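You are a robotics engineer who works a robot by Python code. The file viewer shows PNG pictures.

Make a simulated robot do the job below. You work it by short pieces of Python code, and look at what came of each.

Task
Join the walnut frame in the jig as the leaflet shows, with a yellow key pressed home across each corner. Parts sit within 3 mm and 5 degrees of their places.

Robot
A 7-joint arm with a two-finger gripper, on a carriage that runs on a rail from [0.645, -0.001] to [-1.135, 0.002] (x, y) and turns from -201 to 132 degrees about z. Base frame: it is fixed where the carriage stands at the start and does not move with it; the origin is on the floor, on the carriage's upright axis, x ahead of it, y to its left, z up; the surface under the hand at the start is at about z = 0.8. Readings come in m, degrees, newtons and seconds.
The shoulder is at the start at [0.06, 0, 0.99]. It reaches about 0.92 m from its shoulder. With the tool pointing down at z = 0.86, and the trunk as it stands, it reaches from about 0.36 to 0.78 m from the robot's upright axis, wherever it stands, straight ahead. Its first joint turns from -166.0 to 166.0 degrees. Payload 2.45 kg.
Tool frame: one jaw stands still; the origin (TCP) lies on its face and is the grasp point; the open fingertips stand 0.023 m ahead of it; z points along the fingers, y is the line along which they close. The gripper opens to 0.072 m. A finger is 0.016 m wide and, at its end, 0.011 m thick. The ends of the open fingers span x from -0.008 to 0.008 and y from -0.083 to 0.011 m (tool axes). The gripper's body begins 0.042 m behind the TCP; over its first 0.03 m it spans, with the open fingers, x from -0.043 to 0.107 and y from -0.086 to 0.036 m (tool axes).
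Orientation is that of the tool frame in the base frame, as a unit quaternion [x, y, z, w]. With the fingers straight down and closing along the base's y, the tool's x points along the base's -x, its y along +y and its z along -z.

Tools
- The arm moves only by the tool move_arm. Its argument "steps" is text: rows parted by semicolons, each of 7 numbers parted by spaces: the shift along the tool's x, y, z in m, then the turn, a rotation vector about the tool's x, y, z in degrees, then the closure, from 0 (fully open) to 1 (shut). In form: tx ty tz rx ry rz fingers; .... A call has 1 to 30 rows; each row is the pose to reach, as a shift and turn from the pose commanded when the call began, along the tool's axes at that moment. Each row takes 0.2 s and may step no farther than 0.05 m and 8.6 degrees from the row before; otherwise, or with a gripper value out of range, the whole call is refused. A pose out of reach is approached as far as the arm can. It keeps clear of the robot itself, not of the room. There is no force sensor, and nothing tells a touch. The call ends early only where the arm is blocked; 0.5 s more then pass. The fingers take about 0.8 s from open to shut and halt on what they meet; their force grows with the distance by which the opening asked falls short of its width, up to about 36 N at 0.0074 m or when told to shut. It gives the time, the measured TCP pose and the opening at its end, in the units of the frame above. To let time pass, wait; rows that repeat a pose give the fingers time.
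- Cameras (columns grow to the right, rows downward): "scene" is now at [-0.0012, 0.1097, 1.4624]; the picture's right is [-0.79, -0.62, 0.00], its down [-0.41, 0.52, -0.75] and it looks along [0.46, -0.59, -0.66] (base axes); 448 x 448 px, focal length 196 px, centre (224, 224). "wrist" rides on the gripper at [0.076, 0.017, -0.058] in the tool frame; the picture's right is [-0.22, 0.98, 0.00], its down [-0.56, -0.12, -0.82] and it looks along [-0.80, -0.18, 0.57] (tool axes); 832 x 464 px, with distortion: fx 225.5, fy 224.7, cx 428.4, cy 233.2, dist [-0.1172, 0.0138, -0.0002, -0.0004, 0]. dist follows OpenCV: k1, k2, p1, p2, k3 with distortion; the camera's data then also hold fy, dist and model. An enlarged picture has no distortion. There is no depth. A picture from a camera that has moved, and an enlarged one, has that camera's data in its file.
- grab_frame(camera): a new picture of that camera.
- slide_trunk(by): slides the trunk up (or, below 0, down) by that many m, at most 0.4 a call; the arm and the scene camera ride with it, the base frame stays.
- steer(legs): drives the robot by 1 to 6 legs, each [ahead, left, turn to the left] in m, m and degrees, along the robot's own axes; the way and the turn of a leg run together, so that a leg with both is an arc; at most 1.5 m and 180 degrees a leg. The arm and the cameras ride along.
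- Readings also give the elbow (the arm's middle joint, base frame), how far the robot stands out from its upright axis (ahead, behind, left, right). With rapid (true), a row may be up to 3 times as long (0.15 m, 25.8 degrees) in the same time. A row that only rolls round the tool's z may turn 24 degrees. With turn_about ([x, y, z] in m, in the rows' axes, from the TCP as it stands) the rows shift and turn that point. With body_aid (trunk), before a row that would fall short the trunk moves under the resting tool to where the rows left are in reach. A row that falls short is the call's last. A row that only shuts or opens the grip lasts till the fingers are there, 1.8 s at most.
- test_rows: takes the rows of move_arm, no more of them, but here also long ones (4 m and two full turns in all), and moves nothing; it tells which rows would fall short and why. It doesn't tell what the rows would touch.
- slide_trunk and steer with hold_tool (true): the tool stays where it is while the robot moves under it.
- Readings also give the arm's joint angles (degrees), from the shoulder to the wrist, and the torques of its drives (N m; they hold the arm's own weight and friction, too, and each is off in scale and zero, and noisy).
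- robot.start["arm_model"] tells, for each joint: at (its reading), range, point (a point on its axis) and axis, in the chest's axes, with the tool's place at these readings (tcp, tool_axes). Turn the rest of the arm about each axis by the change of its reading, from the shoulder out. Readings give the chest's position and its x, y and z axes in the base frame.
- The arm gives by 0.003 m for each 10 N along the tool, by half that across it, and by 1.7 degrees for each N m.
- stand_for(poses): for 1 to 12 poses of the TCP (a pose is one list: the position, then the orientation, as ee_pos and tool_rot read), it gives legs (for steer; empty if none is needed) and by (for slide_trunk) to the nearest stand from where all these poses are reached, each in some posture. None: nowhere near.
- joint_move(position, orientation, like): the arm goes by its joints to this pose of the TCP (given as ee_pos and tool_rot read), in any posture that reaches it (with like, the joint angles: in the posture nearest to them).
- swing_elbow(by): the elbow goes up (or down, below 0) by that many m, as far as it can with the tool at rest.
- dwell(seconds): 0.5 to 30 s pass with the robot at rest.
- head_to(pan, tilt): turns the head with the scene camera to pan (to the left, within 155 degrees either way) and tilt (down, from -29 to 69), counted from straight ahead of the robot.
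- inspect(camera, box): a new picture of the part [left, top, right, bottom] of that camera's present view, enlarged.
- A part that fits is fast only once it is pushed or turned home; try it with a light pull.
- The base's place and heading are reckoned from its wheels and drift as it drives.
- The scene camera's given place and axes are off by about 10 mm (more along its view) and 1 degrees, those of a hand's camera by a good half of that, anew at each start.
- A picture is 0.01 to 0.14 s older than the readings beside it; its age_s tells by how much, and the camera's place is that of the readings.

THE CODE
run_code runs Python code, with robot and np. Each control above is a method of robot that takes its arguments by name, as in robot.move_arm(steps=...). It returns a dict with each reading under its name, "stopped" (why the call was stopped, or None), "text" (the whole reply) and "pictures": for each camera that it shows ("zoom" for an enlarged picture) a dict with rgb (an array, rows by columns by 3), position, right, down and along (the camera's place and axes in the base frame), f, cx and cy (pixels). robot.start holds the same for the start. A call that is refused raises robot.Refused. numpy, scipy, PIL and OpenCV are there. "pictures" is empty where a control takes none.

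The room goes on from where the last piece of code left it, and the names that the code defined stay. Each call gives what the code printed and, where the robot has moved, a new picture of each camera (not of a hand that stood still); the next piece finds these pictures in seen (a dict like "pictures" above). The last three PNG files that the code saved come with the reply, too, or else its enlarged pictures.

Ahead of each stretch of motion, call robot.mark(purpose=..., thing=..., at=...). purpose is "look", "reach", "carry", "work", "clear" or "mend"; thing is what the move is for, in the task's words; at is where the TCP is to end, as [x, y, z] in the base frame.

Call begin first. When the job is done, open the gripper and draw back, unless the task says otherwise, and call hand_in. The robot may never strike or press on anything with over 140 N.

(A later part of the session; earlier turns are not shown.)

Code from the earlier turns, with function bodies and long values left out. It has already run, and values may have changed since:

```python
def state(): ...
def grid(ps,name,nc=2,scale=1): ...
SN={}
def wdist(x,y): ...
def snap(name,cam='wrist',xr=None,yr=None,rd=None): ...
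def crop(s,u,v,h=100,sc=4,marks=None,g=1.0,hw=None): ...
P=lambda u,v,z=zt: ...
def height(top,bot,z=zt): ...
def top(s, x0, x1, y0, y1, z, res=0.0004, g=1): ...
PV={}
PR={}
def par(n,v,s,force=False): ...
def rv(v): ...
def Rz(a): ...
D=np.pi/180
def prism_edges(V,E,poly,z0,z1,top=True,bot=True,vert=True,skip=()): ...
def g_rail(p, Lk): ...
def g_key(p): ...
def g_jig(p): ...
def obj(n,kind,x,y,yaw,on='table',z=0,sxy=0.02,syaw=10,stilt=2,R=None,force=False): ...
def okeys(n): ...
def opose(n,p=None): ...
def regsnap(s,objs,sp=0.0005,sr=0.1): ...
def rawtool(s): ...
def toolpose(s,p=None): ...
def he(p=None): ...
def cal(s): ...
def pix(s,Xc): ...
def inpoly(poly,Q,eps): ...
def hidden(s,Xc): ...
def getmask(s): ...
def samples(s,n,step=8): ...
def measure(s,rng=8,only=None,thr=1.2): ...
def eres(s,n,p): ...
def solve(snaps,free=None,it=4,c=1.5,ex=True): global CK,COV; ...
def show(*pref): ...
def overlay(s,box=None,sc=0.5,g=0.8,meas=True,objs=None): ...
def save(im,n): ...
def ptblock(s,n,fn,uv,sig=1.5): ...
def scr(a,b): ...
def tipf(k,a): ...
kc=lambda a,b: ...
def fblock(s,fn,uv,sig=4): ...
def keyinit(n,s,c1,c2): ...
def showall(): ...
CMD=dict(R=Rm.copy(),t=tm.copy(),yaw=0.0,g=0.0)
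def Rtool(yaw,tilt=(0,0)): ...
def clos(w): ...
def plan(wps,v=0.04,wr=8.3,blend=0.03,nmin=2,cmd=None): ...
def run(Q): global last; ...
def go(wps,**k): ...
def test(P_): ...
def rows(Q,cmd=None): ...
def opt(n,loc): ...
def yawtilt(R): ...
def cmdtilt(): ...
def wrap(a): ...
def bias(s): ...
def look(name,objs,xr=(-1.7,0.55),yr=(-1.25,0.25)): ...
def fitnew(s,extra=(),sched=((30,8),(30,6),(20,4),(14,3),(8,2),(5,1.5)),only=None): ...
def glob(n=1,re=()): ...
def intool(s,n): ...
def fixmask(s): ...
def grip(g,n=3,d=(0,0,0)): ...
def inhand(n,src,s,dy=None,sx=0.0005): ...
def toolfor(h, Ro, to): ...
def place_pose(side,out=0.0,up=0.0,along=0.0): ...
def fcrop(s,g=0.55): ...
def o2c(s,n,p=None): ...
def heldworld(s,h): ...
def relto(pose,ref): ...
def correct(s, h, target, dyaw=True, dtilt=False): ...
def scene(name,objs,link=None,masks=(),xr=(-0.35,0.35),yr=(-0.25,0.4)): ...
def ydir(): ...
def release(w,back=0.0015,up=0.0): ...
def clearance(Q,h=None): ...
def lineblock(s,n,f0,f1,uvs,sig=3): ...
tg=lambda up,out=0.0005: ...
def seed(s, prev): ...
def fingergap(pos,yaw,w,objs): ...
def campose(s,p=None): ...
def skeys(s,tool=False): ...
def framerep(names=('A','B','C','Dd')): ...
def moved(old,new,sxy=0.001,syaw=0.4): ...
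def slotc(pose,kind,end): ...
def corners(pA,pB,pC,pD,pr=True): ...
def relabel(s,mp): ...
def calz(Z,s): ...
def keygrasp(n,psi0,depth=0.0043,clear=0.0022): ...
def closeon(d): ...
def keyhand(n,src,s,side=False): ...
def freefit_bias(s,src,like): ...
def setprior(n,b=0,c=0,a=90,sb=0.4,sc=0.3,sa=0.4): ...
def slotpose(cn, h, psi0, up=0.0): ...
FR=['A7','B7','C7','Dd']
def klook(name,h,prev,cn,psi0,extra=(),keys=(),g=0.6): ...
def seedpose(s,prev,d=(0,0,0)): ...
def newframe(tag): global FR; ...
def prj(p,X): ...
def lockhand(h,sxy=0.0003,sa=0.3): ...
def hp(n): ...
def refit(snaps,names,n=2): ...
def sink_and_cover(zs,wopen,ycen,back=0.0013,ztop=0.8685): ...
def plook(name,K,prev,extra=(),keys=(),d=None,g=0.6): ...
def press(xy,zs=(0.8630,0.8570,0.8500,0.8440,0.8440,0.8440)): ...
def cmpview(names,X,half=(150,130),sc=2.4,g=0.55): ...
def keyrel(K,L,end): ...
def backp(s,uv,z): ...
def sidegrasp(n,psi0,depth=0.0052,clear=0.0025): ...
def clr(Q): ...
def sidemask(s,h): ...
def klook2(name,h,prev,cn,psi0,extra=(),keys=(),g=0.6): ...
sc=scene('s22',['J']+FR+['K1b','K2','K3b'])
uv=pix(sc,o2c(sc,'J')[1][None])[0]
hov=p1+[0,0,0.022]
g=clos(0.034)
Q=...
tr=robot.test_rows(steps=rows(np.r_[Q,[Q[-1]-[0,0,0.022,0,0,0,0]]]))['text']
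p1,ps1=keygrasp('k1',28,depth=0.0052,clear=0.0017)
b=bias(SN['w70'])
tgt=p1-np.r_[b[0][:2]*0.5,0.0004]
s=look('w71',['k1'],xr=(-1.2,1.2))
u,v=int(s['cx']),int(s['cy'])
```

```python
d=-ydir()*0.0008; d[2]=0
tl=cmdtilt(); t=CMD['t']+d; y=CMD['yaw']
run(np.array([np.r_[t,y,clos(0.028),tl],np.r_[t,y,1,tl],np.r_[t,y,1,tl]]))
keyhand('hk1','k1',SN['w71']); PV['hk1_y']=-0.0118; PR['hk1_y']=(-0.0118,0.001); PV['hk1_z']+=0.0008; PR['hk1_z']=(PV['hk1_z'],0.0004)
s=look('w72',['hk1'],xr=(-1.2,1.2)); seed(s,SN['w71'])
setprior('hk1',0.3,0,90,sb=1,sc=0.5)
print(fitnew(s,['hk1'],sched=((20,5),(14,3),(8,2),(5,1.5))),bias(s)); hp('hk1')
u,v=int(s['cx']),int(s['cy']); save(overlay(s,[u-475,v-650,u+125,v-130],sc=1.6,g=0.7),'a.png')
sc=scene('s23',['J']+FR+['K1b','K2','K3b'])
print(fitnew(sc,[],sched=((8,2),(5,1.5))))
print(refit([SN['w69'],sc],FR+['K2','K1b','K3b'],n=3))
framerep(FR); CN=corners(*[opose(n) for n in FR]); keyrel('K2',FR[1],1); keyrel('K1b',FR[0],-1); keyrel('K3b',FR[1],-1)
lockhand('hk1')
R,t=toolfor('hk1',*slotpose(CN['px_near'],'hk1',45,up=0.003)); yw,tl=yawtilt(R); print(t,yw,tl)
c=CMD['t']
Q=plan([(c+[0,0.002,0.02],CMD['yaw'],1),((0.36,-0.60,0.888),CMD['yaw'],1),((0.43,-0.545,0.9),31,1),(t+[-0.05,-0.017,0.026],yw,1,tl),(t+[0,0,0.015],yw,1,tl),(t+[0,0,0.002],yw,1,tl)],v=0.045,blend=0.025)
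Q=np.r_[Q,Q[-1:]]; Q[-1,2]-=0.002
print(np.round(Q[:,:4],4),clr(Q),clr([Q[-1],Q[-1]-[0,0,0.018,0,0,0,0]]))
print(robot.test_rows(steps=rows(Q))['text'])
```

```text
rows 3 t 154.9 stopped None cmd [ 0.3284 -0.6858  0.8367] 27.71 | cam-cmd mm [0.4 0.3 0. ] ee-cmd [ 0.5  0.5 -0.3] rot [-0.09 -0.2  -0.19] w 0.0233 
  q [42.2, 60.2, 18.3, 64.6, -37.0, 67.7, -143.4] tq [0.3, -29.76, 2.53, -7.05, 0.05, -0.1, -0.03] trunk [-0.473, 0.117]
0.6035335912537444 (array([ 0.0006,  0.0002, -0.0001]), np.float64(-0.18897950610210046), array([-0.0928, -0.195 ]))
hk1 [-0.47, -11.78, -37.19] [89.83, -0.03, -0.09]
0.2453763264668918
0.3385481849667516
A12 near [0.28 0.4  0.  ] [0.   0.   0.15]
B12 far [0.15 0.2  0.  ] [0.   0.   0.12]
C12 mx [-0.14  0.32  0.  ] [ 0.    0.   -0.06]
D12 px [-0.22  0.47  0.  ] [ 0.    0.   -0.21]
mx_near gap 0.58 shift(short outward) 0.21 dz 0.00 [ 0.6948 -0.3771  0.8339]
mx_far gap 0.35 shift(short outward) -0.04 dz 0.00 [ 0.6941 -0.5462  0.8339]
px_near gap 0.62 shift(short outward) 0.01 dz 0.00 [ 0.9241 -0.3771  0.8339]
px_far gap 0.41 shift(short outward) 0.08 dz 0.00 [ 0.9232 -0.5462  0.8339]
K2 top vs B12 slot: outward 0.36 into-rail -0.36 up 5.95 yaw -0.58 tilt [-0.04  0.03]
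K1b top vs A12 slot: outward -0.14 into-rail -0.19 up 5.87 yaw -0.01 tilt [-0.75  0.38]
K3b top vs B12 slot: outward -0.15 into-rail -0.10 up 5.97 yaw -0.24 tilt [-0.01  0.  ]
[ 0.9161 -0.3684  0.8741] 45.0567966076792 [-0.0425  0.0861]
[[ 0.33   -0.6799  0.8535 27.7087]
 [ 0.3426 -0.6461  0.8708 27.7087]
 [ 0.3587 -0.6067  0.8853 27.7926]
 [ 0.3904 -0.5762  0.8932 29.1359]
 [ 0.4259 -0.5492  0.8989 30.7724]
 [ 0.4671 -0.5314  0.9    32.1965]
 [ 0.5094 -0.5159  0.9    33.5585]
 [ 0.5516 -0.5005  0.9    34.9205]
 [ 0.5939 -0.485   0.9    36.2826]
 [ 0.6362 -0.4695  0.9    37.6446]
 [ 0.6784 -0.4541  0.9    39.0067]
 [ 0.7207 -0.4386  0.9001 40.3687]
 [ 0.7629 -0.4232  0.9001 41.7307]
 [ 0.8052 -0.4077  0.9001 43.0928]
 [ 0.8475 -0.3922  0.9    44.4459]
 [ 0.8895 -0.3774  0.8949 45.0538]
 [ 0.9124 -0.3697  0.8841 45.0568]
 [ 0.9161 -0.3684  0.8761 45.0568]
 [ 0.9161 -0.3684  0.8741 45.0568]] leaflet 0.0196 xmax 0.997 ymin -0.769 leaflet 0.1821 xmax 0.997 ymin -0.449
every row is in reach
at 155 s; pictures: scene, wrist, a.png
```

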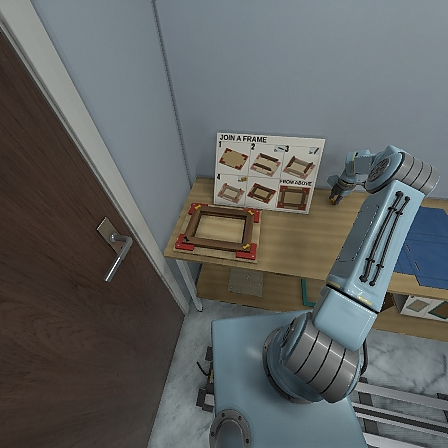

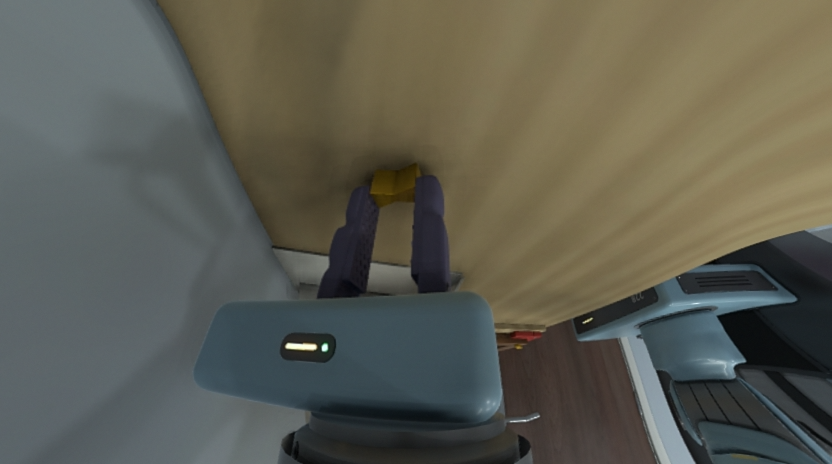

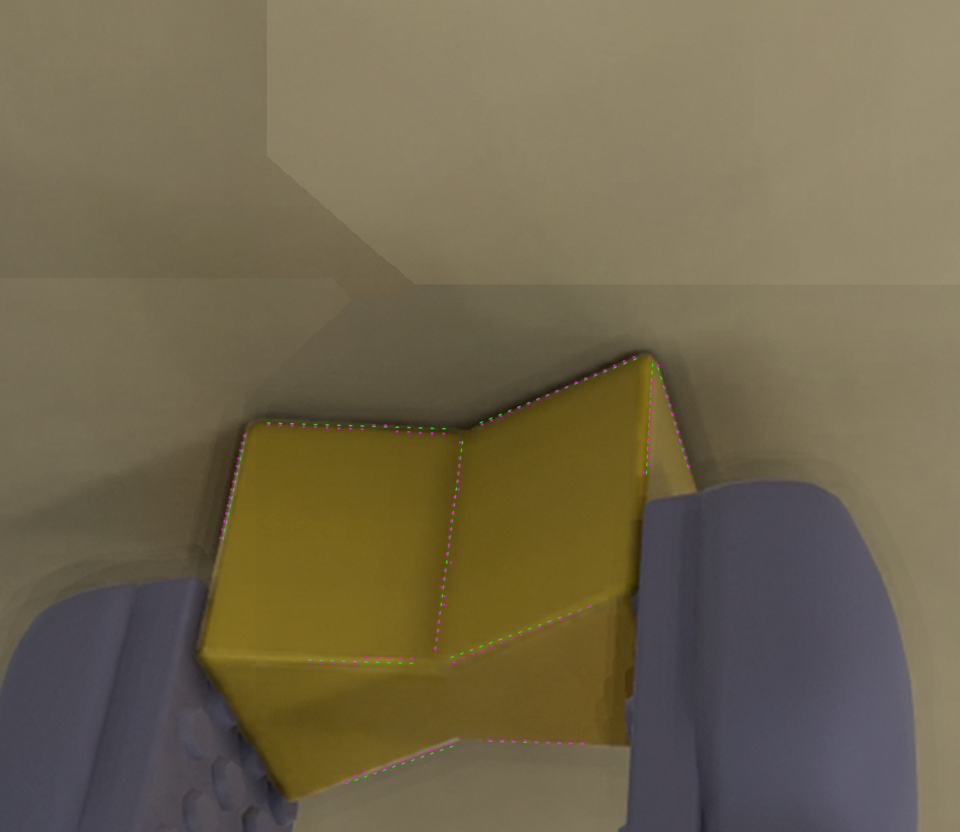

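```python
def scenefit(nm,tag,rails,keys):
    q=SN[nm]; s=dict(q); s['name']=nm; s['meas']={}; names=[]
    for n in rails+keys:
        moved(n,n+tag,0.001,0.4); names.append(n+tag)
    for n in keys:
        k=n+tag; PV[k+'_z']=0.8339+0.00595-PV['kh']; PR[k+'_z']=(PV[k+'_z'],0.00002)
        for a in('_b','_c'): PV[k+a]=0; PR[k+a]=(0,0.05*D)
    s['objs']=['J']+names
    for _ in range(4):
        measure(s,4); solve([s],free=lambda k:k.startswith(tuple([nm+'_']+[n+'_' for n in names])),c=1.5,it=3)
    for n in names: print(n,np.round(opose(n)[1][:2]*1e3,2),round(PV[n+'_a']/D,3))
    return names
for nm,tag in (('s21','p'),('s23','q')):
    print(nm); nn=scenefit(nm,tag,FR,['K1b','K2']); keyrel(nn[4],nn[0],-1); keyrel(nn[5],nn[1],1)
save(cmpview(['s21','s23'],CN['mx_far']['c'],half=(45,45),sc=8,g=0.7),'a.png')
```

```text
s21
A12p [ 809.74 -361.82] 0.051
B12p [ 808.68 -561.95] 179.812
C12p [ 679.23 -461.89] 89.87
D12p [ 938.74 -462.31] -90.197
K1bp [ 695.15 -377.36] 44.899
K2p [ 693.93 -546.35] 134.337
K1bp top vs A12p slot: outward 0.05 into-rail -0.27 up 5.97 yaw -0.15 tilt [-0. -0.]
K2p top vs B12p slot: outward 0.33 into-rail -0.26 up 5.97 yaw -0.47 tilt [-0.  0.]
s23
A12q [ 809.59 -361.58] 0.052
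B12q [ 809.23 -561.58] 180.023
C12q [ 679.01 -461.53] 89.873
D12q [ 938.99 -461.49] -90.321
K1bq [ 695.09 -377.13] 44.913
K2q [ 693.75 -546.18] 134.389
K1bq top vs A12q slot: outward -0.02 into-rail -0.21 up 5.97 yaw -0.14 tilt [-0. -0.]
K2q top vs B12q slot: outward 0.65 into-rail -0.89 up 5.97 yaw -0.63 tilt [0. 0.]
at 155 s; pictures: a.png
```

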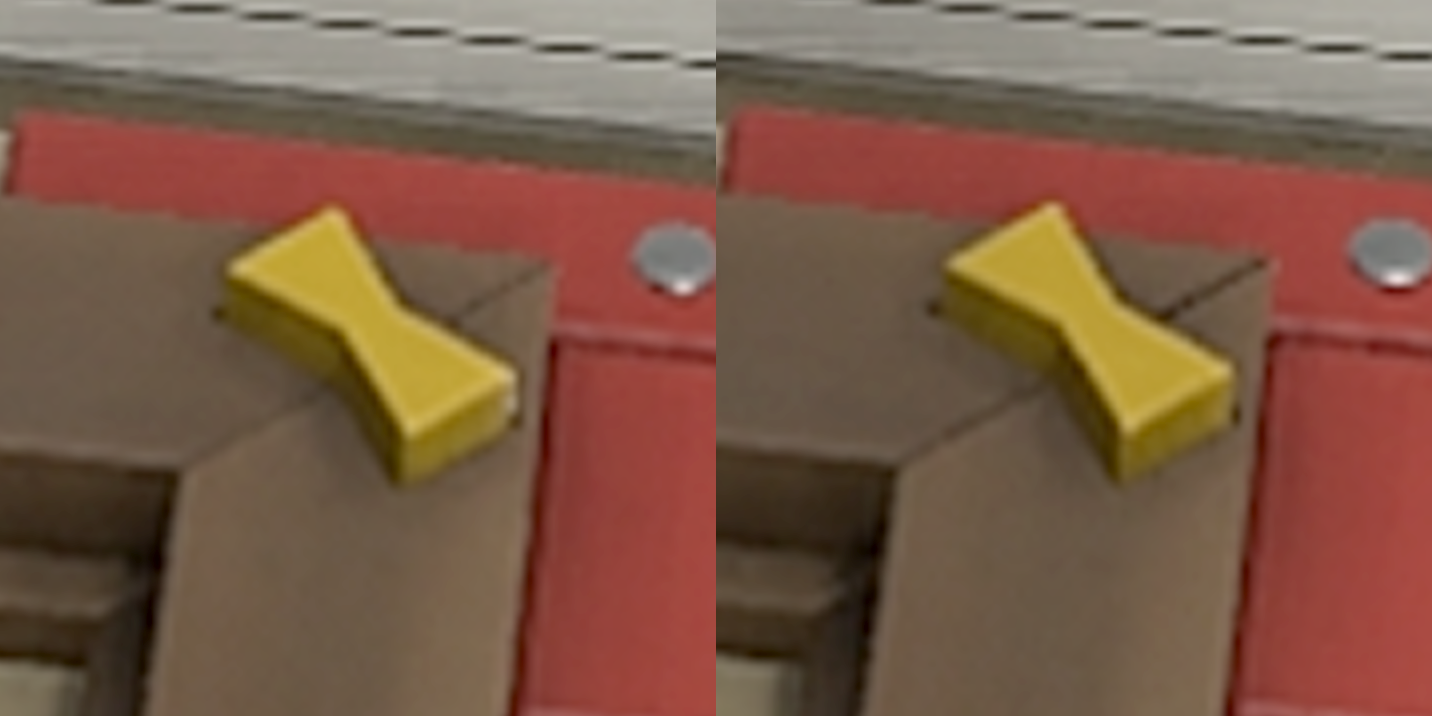

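```python
robot.mark(purpose='carry',thing='fourth yellow key',at=list(map(float,t-[0,0,0.016])))
run(Q)
s=look('w73',['hk1','J']+FR+['K1b','K2','K3b'],xr=(-1.2,1.2),yr=(-1.25,0.25))
print(fitnew(s,['hk1'],sched=((30,6),(20,5),(14,3),(8,2),(5,1.5))))
print(refit([s,SN['w69'],SN['s23']],FR+['hk1'])); hp('hk1')
CN=corners(*[opose(n) for n in FR])
print(relto(heldworld(s,'hk1'),slotpose(CN['px_near'],'hk1',45)),bias(s))
u,v=int(s['cx']),int(s['cy']); save(overlay(s,[u-475,v-650,u+125,v-130],sc=2,g=0.6),'a.png')
```

```text
rows 19 t 159.0 stopped None cmd [ 0.9161 -0.3684  0.8741] 45.06 | cam-cmd mm [-0.1  0.4 -0.1] ee-cmd [ 1.  -0.  -0.6] rot [ 0.15  0.07 -0.14] w 0.0233 
  q [-17.8, 38.7, 24.9, 107.4, -36.2, 45.7, -74.3] tq [0.43, -22.48, 2.61, -5.38, -0.03, -0.23, 0.0] trunk [-0.473, 0.117]
0.49793342144352726
0.3441247833631258
hk1 [-0.59, -11.75, -37.26] [89.63, 0.19, -0.24]
mx_near gap 0.52 shift(short outward) 0.31 dz 0.00 [ 0.6948 -0.3772  0.8339]
mx_far gap 0.34 shift(short outward) -0.04 dz 0.00 [ 0.6941 -0.5461  0.8339]
px_near gap 0.53 shift(short outward) 0.12 dz 0.00 [ 0.9241 -0.377   0.8339]
px_far gap 0.46 shift(short outward) -0.06 dz 0.00 [ 0.9231 -0.5461  0.8339]
(array([-0.61, -0.95,  2.63]), array([-0.16, -0.39, -0.3 ])) (array([ 0.0013,  0.0003, -0.0003]), np.float64(-0.1027582582011064), array([0.1202, 0.107 ]))
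at 159 s; pictures: scene, wrist, a.png
```

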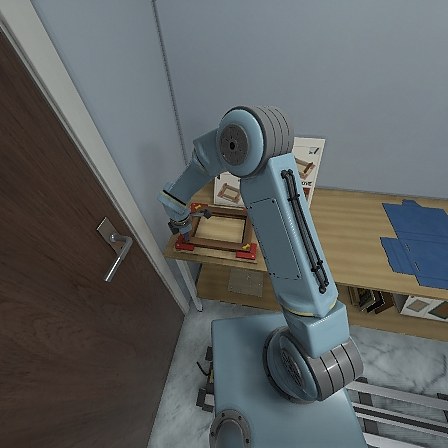

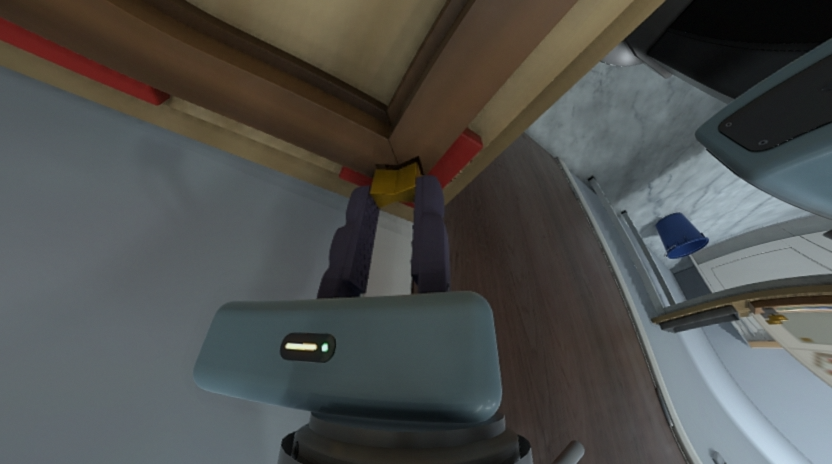

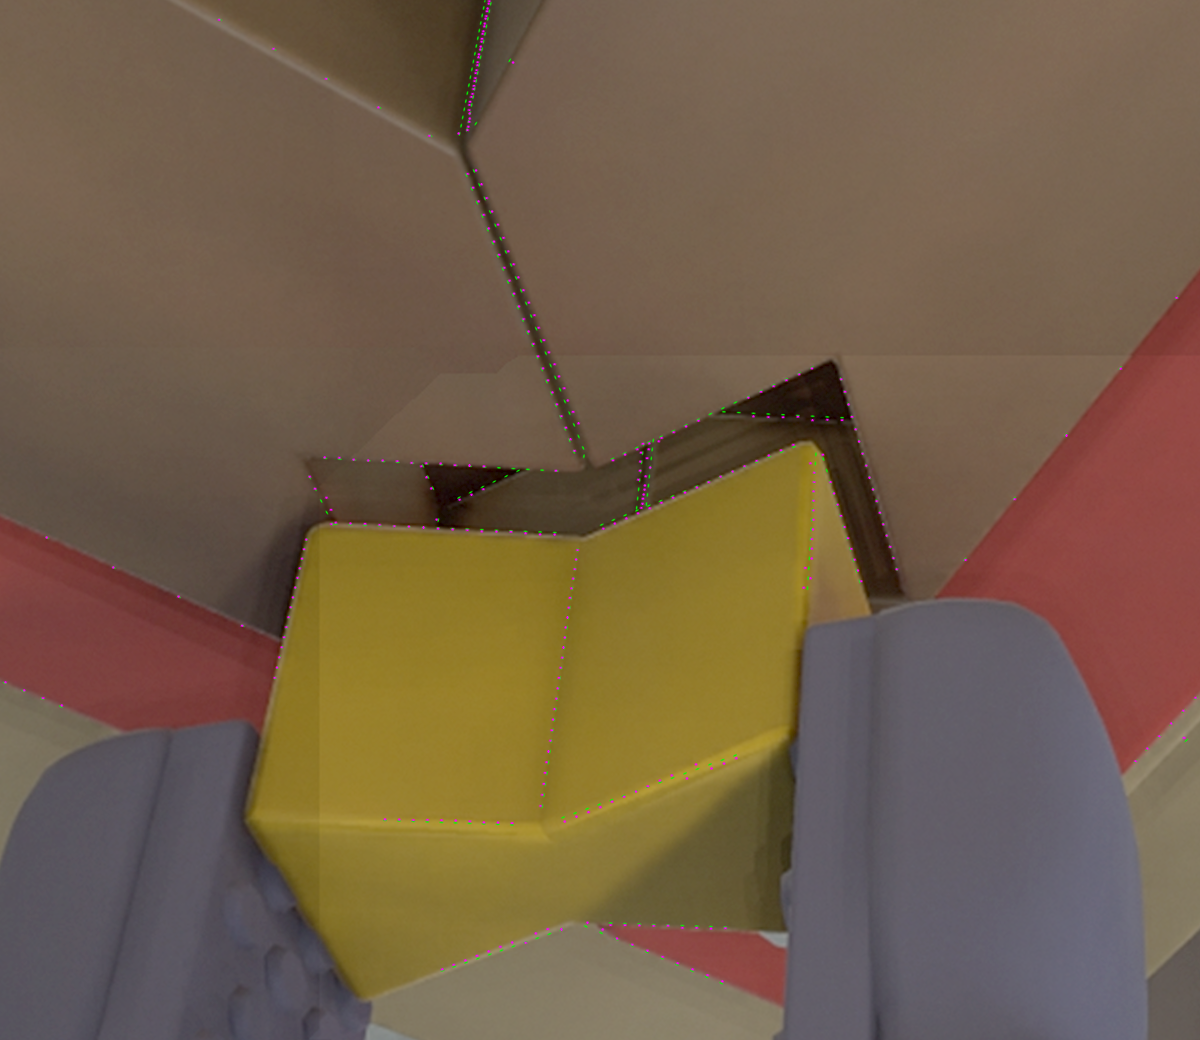

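```python
s=SN['w73']
wp=correct(s,'hk1',slotpose(CN['px_near'],'hk1',45,up=0.0007),dyaw=False); b=bias(s)[0]
wp=(wp[0]+0.45*b,wp[1]+0.15)+wp[2:]; print(wp)
go([wp],v=0.004,nmin=2)
s=klook('w74','hk1',SN['w73'],'px_near',45,keys=['K1b','K2','K3b'])
```

```text
(array([ 0.9156, -0.3685,  0.872 ]), np.float64(45.2067966076792), 1.0, array([-0.0425,  0.0861]))
rows 2 t 159.5 stopped None cmd [ 0.9156 -0.3685  0.872 ] 45.21 | cam-cmd mm [-0.3  0.   1.8] ee-cmd [1.8 0.4 0.6] rot [ 0.13  0.03 -0.34] w 0.0233 
  q [-17.8, 38.8, 24.8, 107.4, -36.2, 45.6, -74.2] tq [0.13, -21.87, 2.58, -5.44, -0.08, -0.19, 0.01] trunk [-0.473, 0.117]
fit 0.44 key vs slot [-0.5  -0.78  1.78] [-0.21 -0.29 -0.36] bias [1.58 0.41 0.92]
at 160 s; pictures: scene, wrist, a.png
```

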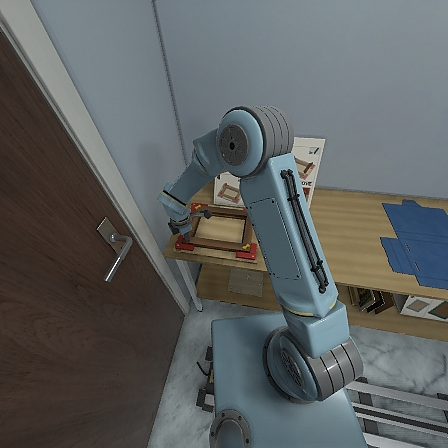

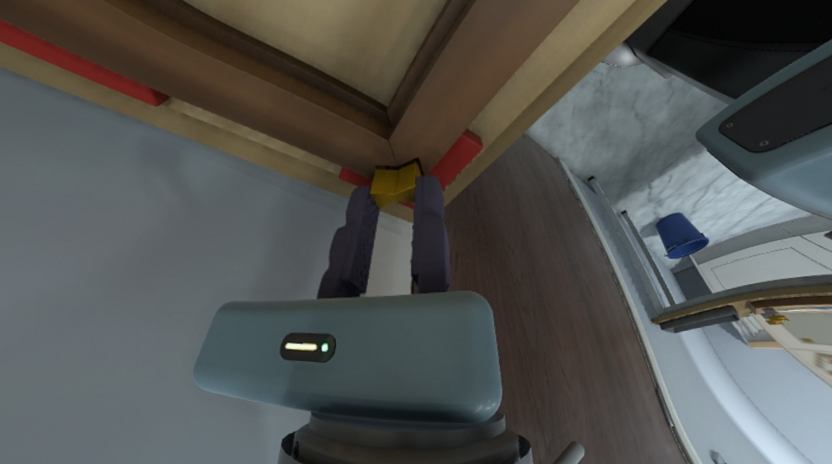

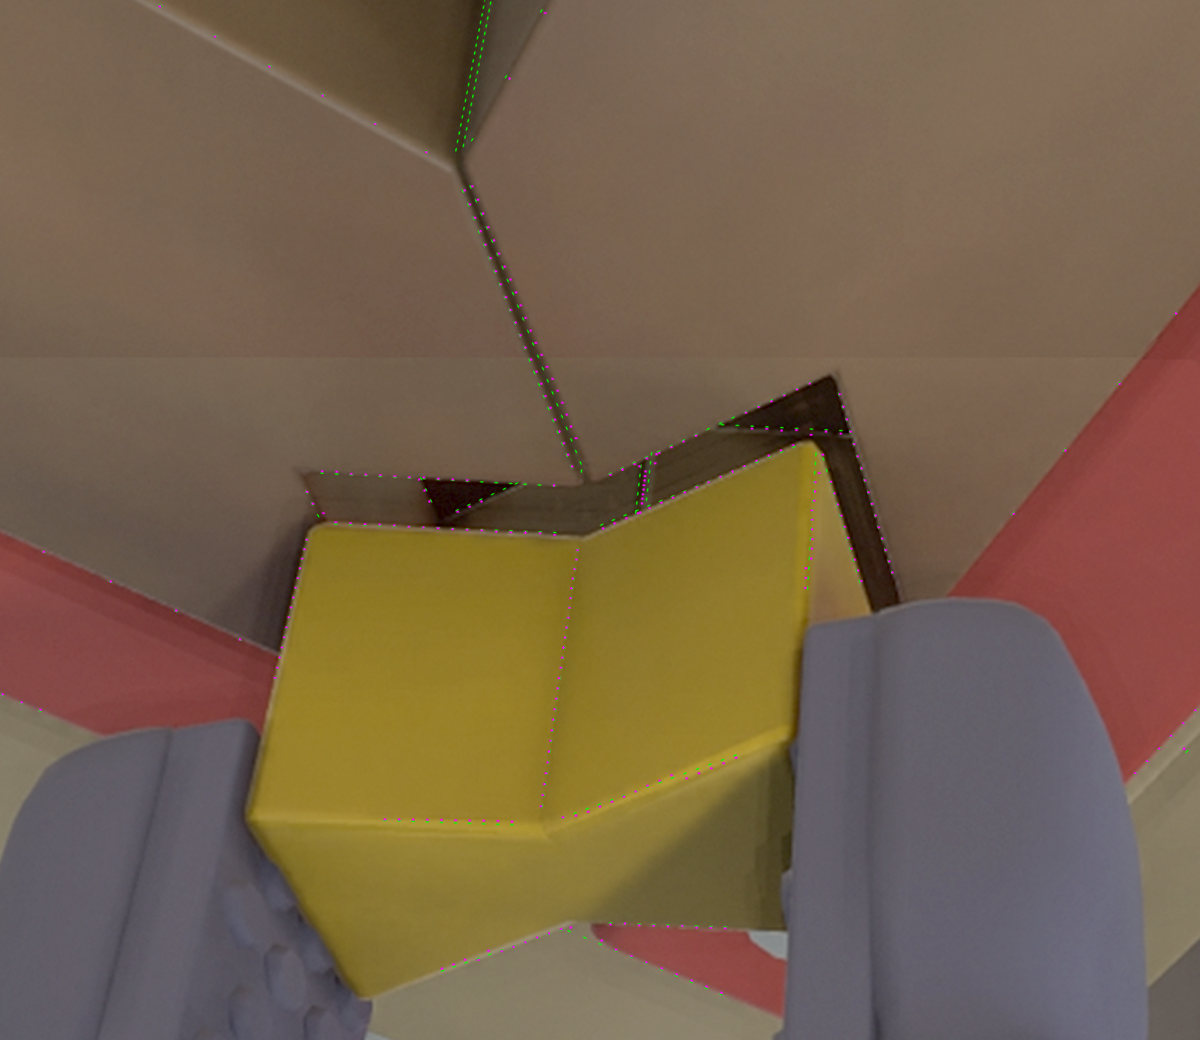

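```python
tl=cmdtilt(); y=CMD['yaw']; t=CMD['t']+[-0.0003,-0.0001,0]
run(np.array([np.r_[t+[0,0,-0.0003],y,1,tl],np.r_[t+[0,0,-0.0006],y,1,tl]]))
s=klook('w75','hk1',SN['w74'],'px_near',45,keys=['K1b','K2','K3b'])
```

```text
rows 2 t 160.2 stopped None cmd [ 0.9153 -0.3686  0.8714] 45.21 | cam-cmd mm [0.4 0.6 0.5] ee-cmd [ 1.2 -0.  -0.2] rot [ 0.25 -0.01 -0.32] w 0.0233 
  q [-17.7, 38.8, 24.8, 107.6, -36.2, 45.3, -74.1] tq [0.09, -21.7, 2.53, -5.4, -0.09, -0.2, 0.01] trunk [-0.473, 0.117]
fit 0.41 key vs slot [0.04 0.08 0.66] [-0.33 -0.3  -0.34] bias [0.83 0.22 0.4 ]
at 160 s; pictures: scene, wrist, a.png
```

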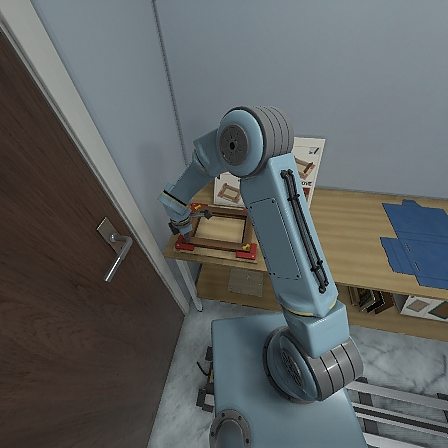

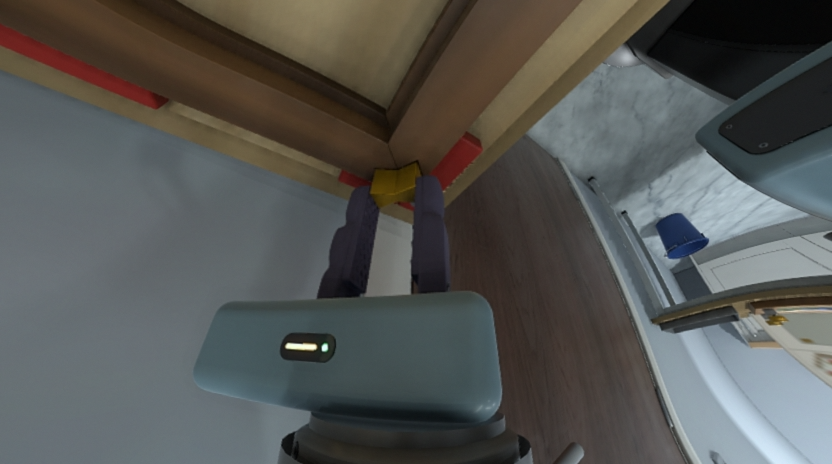

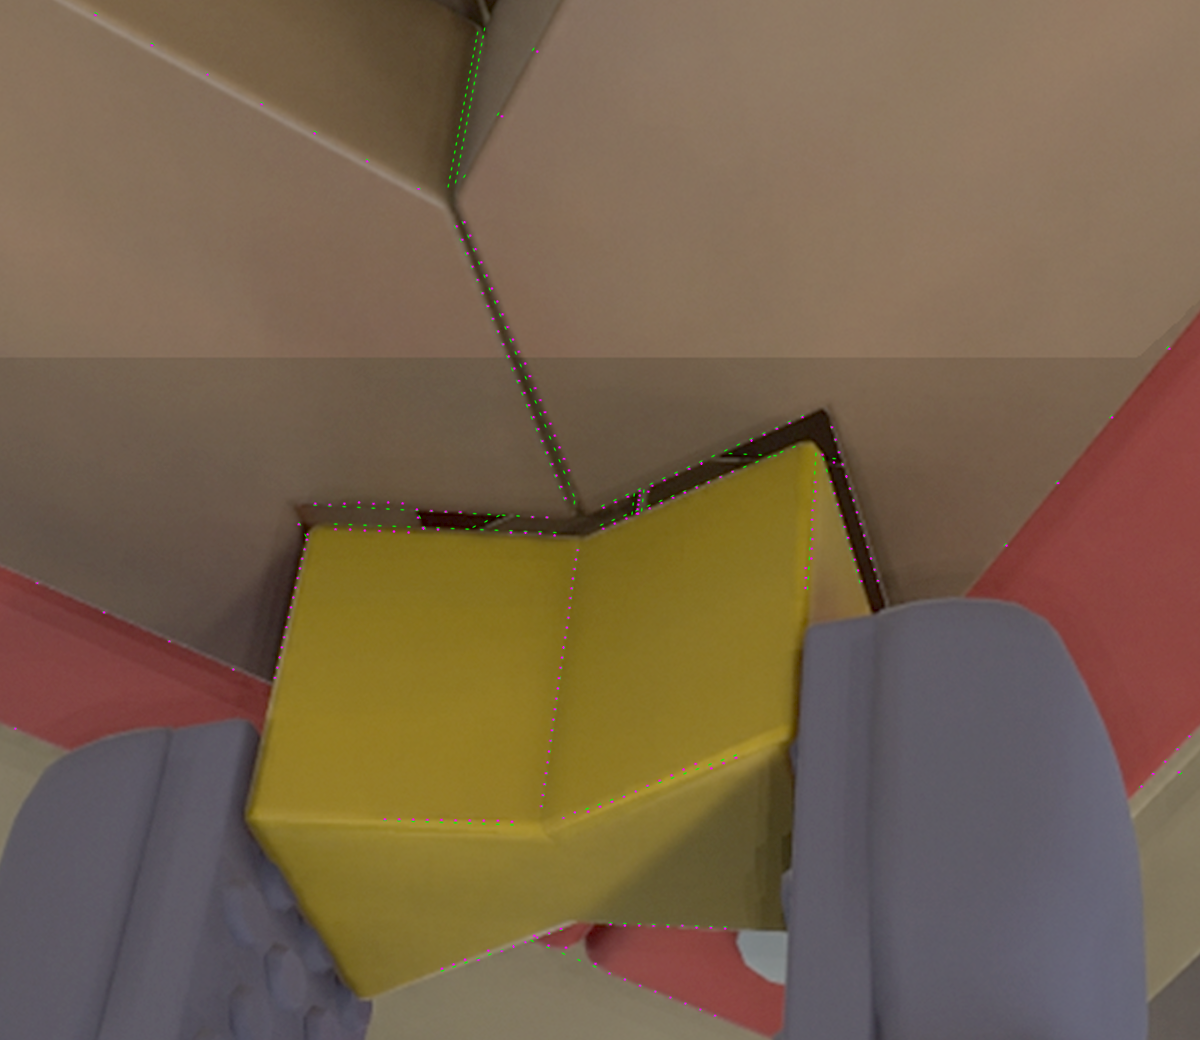

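```python
tl=cmdtilt(); y=CMD['yaw']; t=CMD['t']+[0.0002,0.0,0]
run(np.array([np.r_[t+[0,0,-0.0015],y,1,tl],np.r_[t+[0.0001,0,-0.003],y,1,tl],np.r_[t+[0.0002,0,-0.0048],y,1,tl]]))
s=klook('w76','hk1',SN['w75'],'px_near',45,keys=['K1b','K2','K3b'])
```

```text
rows 3 t 161.0 stopped None cmd [ 0.9157 -0.3686  0.8666] 45.21 | cam-cmd mm [0.7 1.1 1.6] ee-cmd [ 0.5 -0.2  1.1] rot [ 0.18 -0.04 -0.32] w 0.0233 
  q [-17.9, 39.3, 24.5, 107.7, -36.4, 44.7, -73.7] tq [-0.09, -21.59, 2.48, -5.38, -0.13, -0.22, 0.02] trunk [-0.473, 0.117]
fit 0.45 key vs slot [-0.06 -0.04 -3.39] [-0.36 -0.26 -0.35] bias [0.56 0.24 1.14]
at 161 s; pictures: scene, wrist, a.png
```

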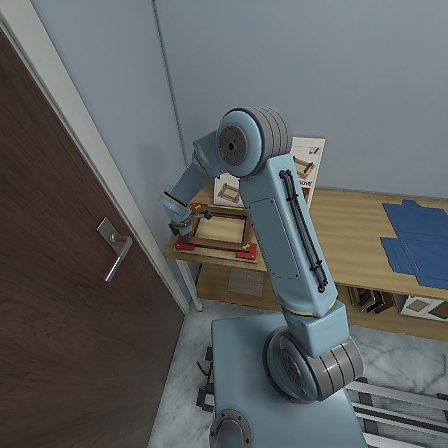

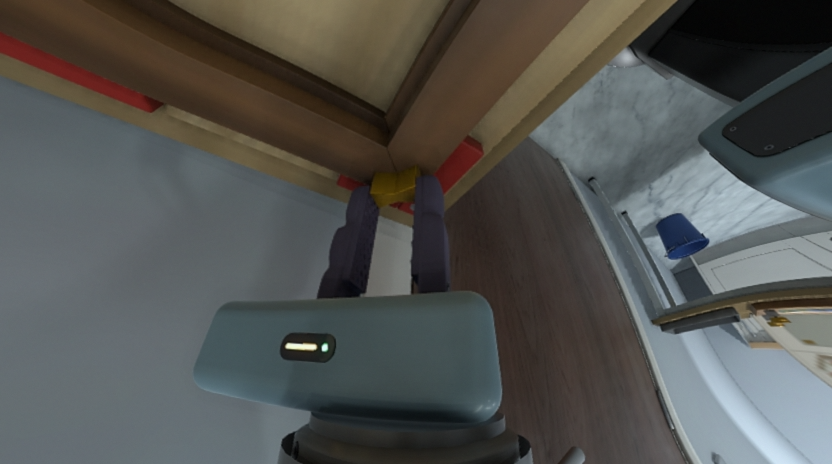

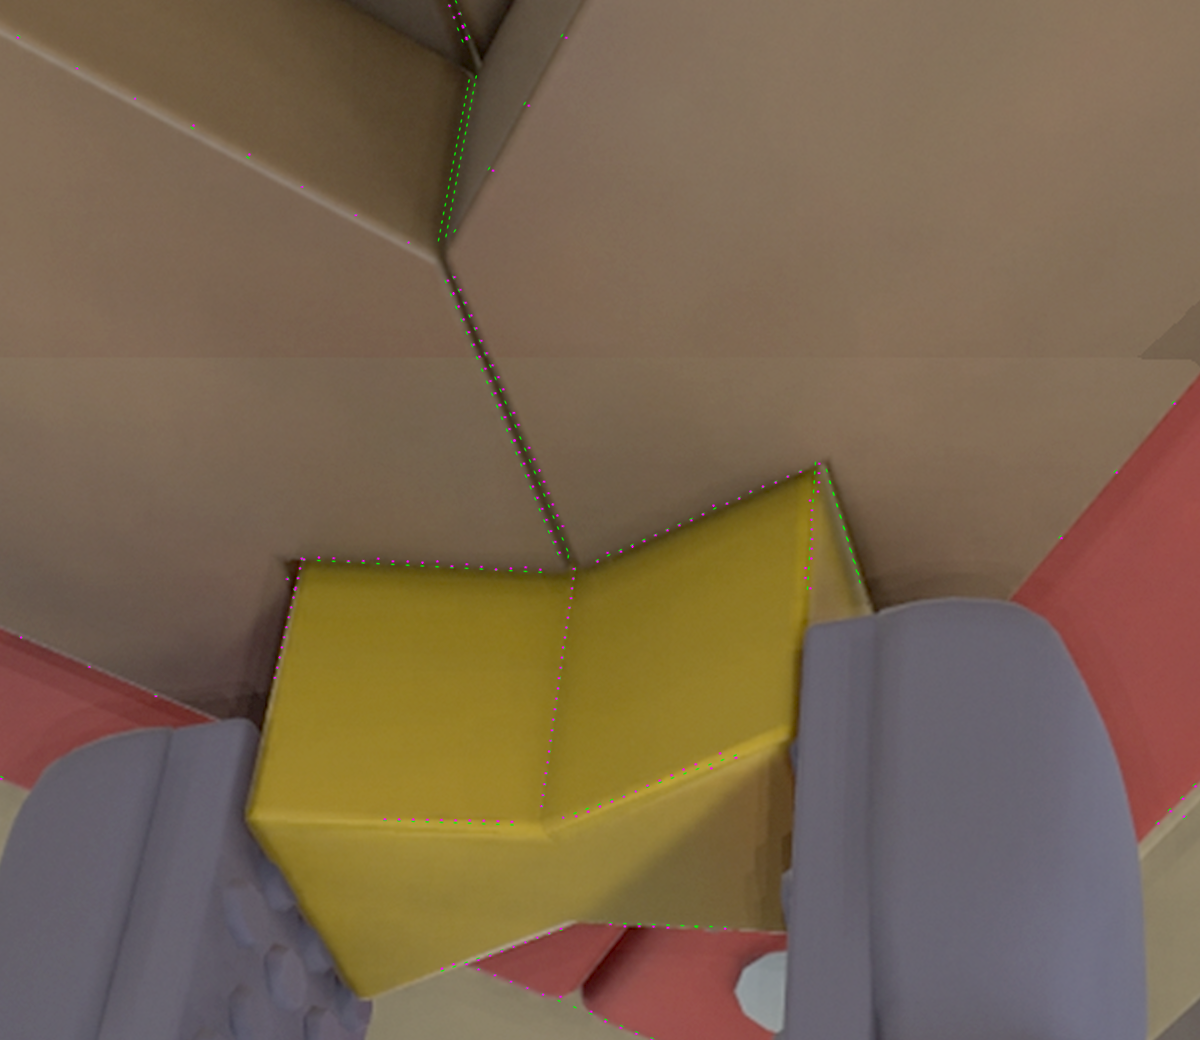

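```python
pc,y,tl=sink_and_cover([0.8635,0.8603,0.8578],0.030,-0.0117)
pc=np.r_[CN['px_near']['c'][:2]-[0.0010,0.0],0.8685]
robot.mark(purpose='work',thing='fourth yellow key',at=[float(pc[0]),float(pc[1]),0.862])
run(np.array([np.r_[(pc+CMD['t'])/2,y,0.85,tl],np.r_[pc,y,1,tl],np.r_[pc-[0,0,0.001],y,1,tl]]))
Rk,tk=slotpose(CN['px_near'],'hk1',45,up=-0.0134)
def placed(n,Rk,tk):
    obj(n,'K',tk[0],tk[1],np.degrees(np.arctan2(Rk[1,0],Rk[0,0])),on='free',z=0.8339+0.00595-PV['kh'],sxy=0.001,syaw=1,stilt=0.1,force=True); PR[n+'_z']=(PV[n+'_z'],0.00005)
placed('K4',Rk,tk); newframe('13')
s=plook('w77','K4',SN['w75'],extra=FR,keys=['K1b','K2','K3b']); keyrel('K4',FR[0],1)
```

```text
rows 8 t 163.1 stopped None cmd [ 0.9148 -0.3677  0.8695] 45.21 | cam-cmd mm [1.  0.9 0.2] ee-cmd [1.7 1.  0.2] rot [-0.05 -0.07 -0.02] w 0.0294 
  q [-17.9, 38.8, 24.6, 108.0, -36.5, 44.7, -73.7] tq [0.34, -21.95, 2.73, -5.34, -0.02, -0.07, -0.04] trunk [-0.473, 0.117]
rows 3 t 164.0 stopped None cmd [ 0.9231 -0.377   0.8675] 45.21 | cam-cmd mm [ 0.6 -0.4  0.2] ee-cmd [ 0.6 -1.2 -0.4] rot [-0.03  0.   -0.07] w 0.0002 
  q [-18.1, 40.3, 24.5, 105.3, -36.9, 46.2, -74.9] tq [0.09, -22.41, 2.64, -5.69, -0.09, -0.18, 0.02] trunk [-0.473, 0.117]
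fit 0.4 TCP [ 0.9243 -0.3772  0.8682] bias [ 1.16 -0.2   0.66] key [ 0.9229 -0.3767  0.8205] in tool (array([-0.0006,  0.0014, -0.0477]), array([-0.0205, -0.0701, 91.7481]))
K4 top vs A13 slot: outward -0.64 into-rail 0.81 up 5.97 yaw 1.93 tilt [-0.03  0.03]
at 164 s; pictures: scene, wrist, a.png
```

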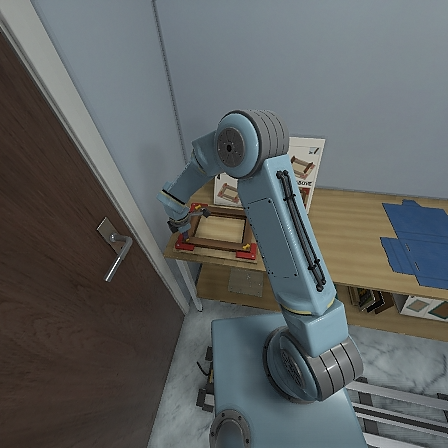

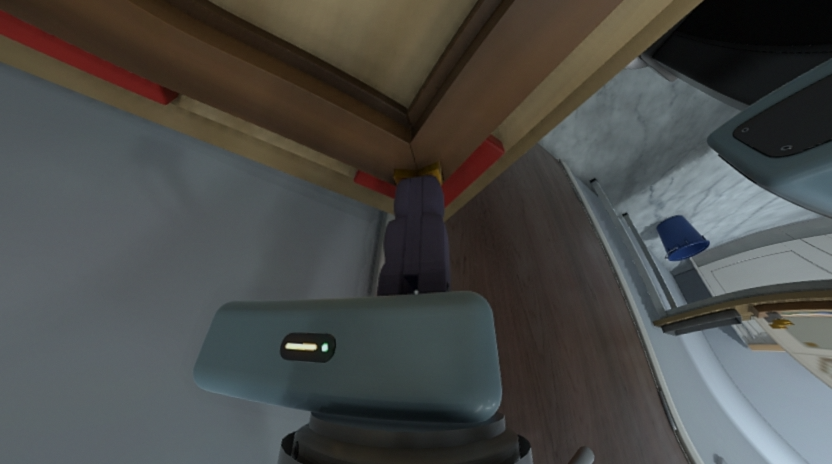

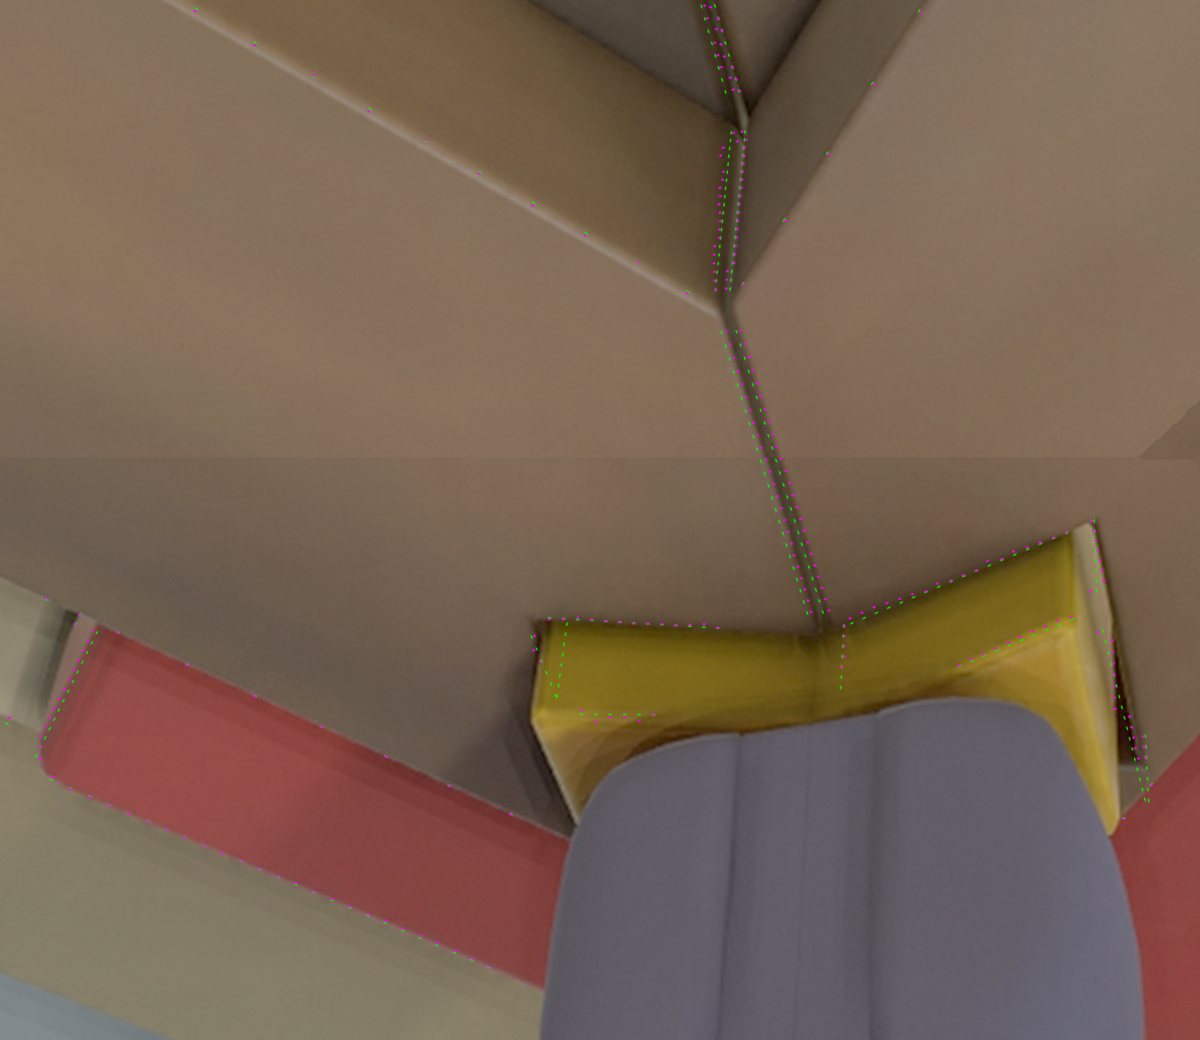

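```python
press(CMD['t'][:2],zs=(0.8630,0.8560,0.8480,0.8410,0.8388,0.8388,0.8388))
placed('K4',Rk,tk); newframe('14')
s=plook('w78','K4',SN['w77'],extra=FR,keys=['K1b','K2','K3b'],d=(0,0,-0.005)); keyrel('K4',FR[0],1)
X=CN['px_near']['c']-CN['px_near']['m']*0.007
save(cmpview(['w77','w78'],X,half=(190,200),sc=2),'a.png')
```

```text
rows 7 t 165.5 stopped None cmd [ 0.9231 -0.377   0.8388] 45.21 | cam-cmd mm [-0.6  0.3 23.8] ee-cmd [ 0.8 -0.  23.8] rot [-0.55 -0.51  0.1 ] w 0.0002 
  q [-18.5, 41.0, 24.0, 105.4, -37.2, 44.8, -73.9] tq [-0.14, 4.36, -1.42, 4.15, -0.06, -0.79, -0.04] trunk [-0.473, 0.117]
fit 0.39 TCP [ 0.9239 -0.3768  0.8633] bias [ 0.75  0.18 24.55] key [ 0.9243 -0.377   0.8205] in tool (array([ 0.0003,  0.0002, -0.0429]), array([ 0.5532, -0.6952, 89.5116]))
K4 top vs A14 slot: outward 0.42 into-rail -0.47 up 5.97 yaw -0.23 tilt [ 0.   -0.01]
at 166 s; pictures: scene, wrist, a.png
```

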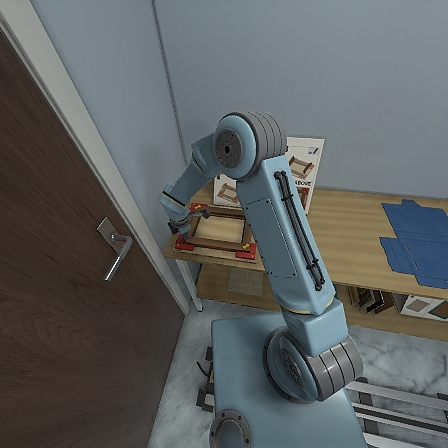

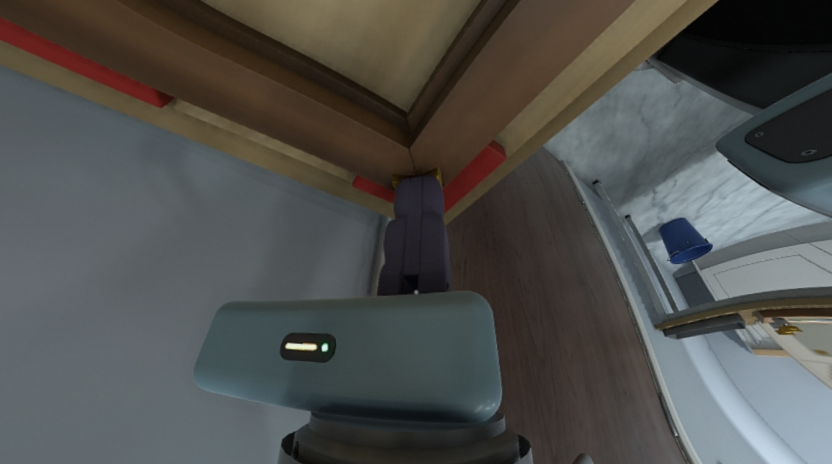

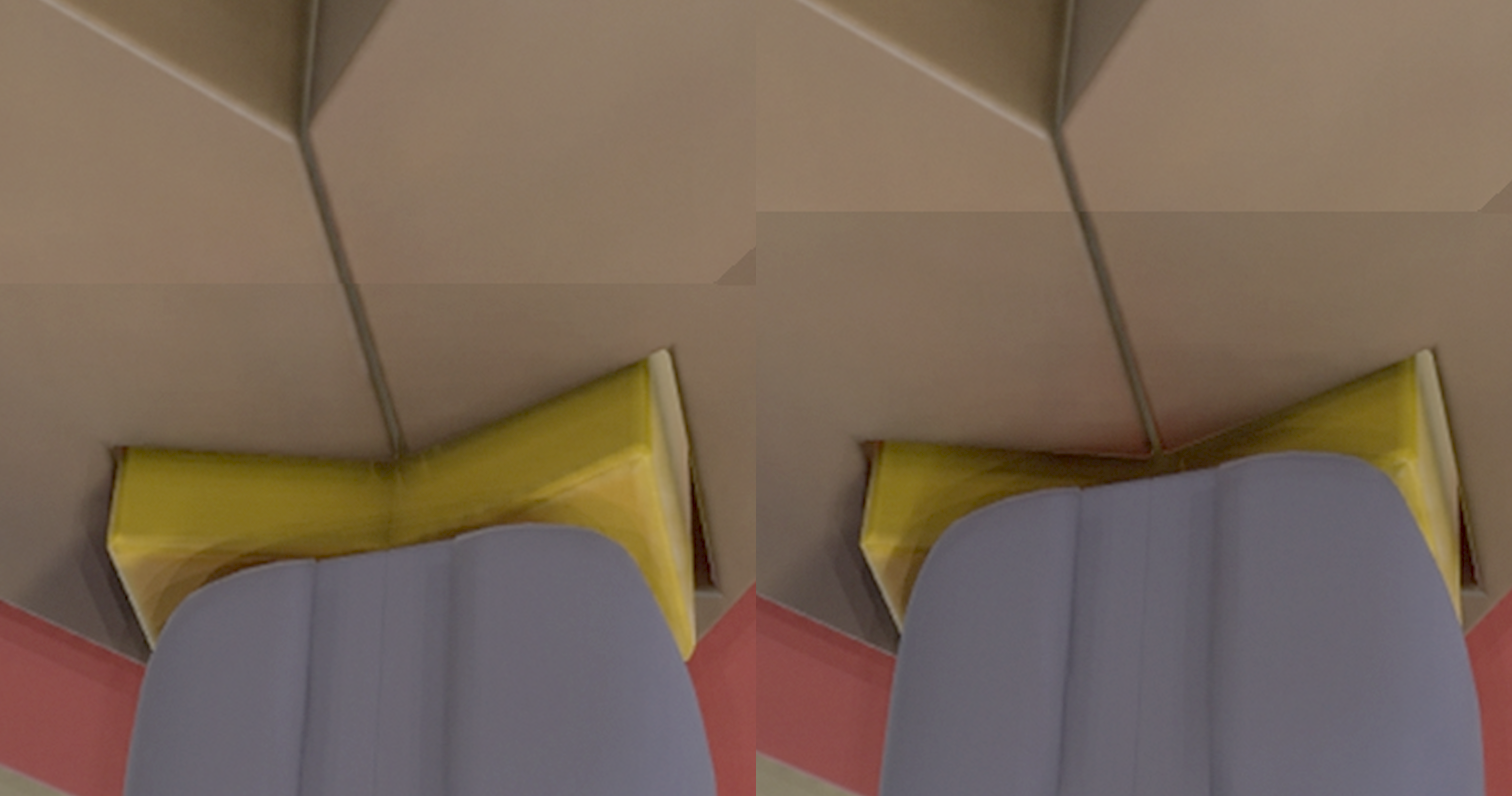

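```python
robot.mark(purpose='reach',thing='fourth yellow key, to try it with a light pull',at=[0.9150,-0.3680,0.858])
tl=cmdtilt(); y=CMD['yaw']; xy=CMD['t'][:2].copy(); u=ydir()[:2]; g=clos(0.031)
xg=CN['px_near']['c'][:2]+u*(0.01235+0.0013)-[0.0008,0.0002]
run(np.array([np.r_[xy,0.850,y,1,tl],np.r_[xy,0.862,y,1,tl],np.r_[xy,0.868,y,1,tl],np.r_[(xy+xg)/2,0.869,y,clos(0.016),tl],np.r_[xg,0.868,y,g,tl],np.r_[xg,0.866,y,g,tl],np.r_[xg,0.862,y,g,tl],np.r_[xg,0.858,y,g,tl]]))
placed('K4',Rk,tk); newframe('15')
s=plook('w79','K4',SN['w76'],extra=FR,keys=['K1b','K2','K3b']); keyrel('K4',FR[0],1)
u,v=int(s['cx']),int(s['cy']); save(overlay(s,[u-475,v-600,u+125,v-130],sc=2,g=0.6),'a.png')
```

```text
rows 8 t 167.4 stopped None cmd [ 0.9136 -0.3676  0.858 ] 45.21 | cam-cmd mm [ 0.2 -0.2  0.7] ee-cmd [ 1.5  0.5 -0.1] rot [-0.04 -0.04  0.11] w 0.0308 
  q [-18.3, 39.9, 24.0, 108.4, -36.9, 42.9, -72.6] tq [0.15, -22.42, 2.63, -5.21, -0.11, -0.19, 0.02] trunk [-0.473, 0.117]
fit 0.36 TCP [ 0.9147 -0.3672  0.8584] bias [1.05 0.37 0.41] key [ 0.924  -0.377   0.8205] in tool (array([-0.0004, -0.0135, -0.038 ]), array([ 0.038 , -0.1757, 89.7856]))
K4 top vs A15 slot: outward 0.27 into-rail -0.35 up 5.97 yaw 0.06 tilt [-0.01 -0.01]
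at 167 s; pictures: scene, wrist, a.png
```

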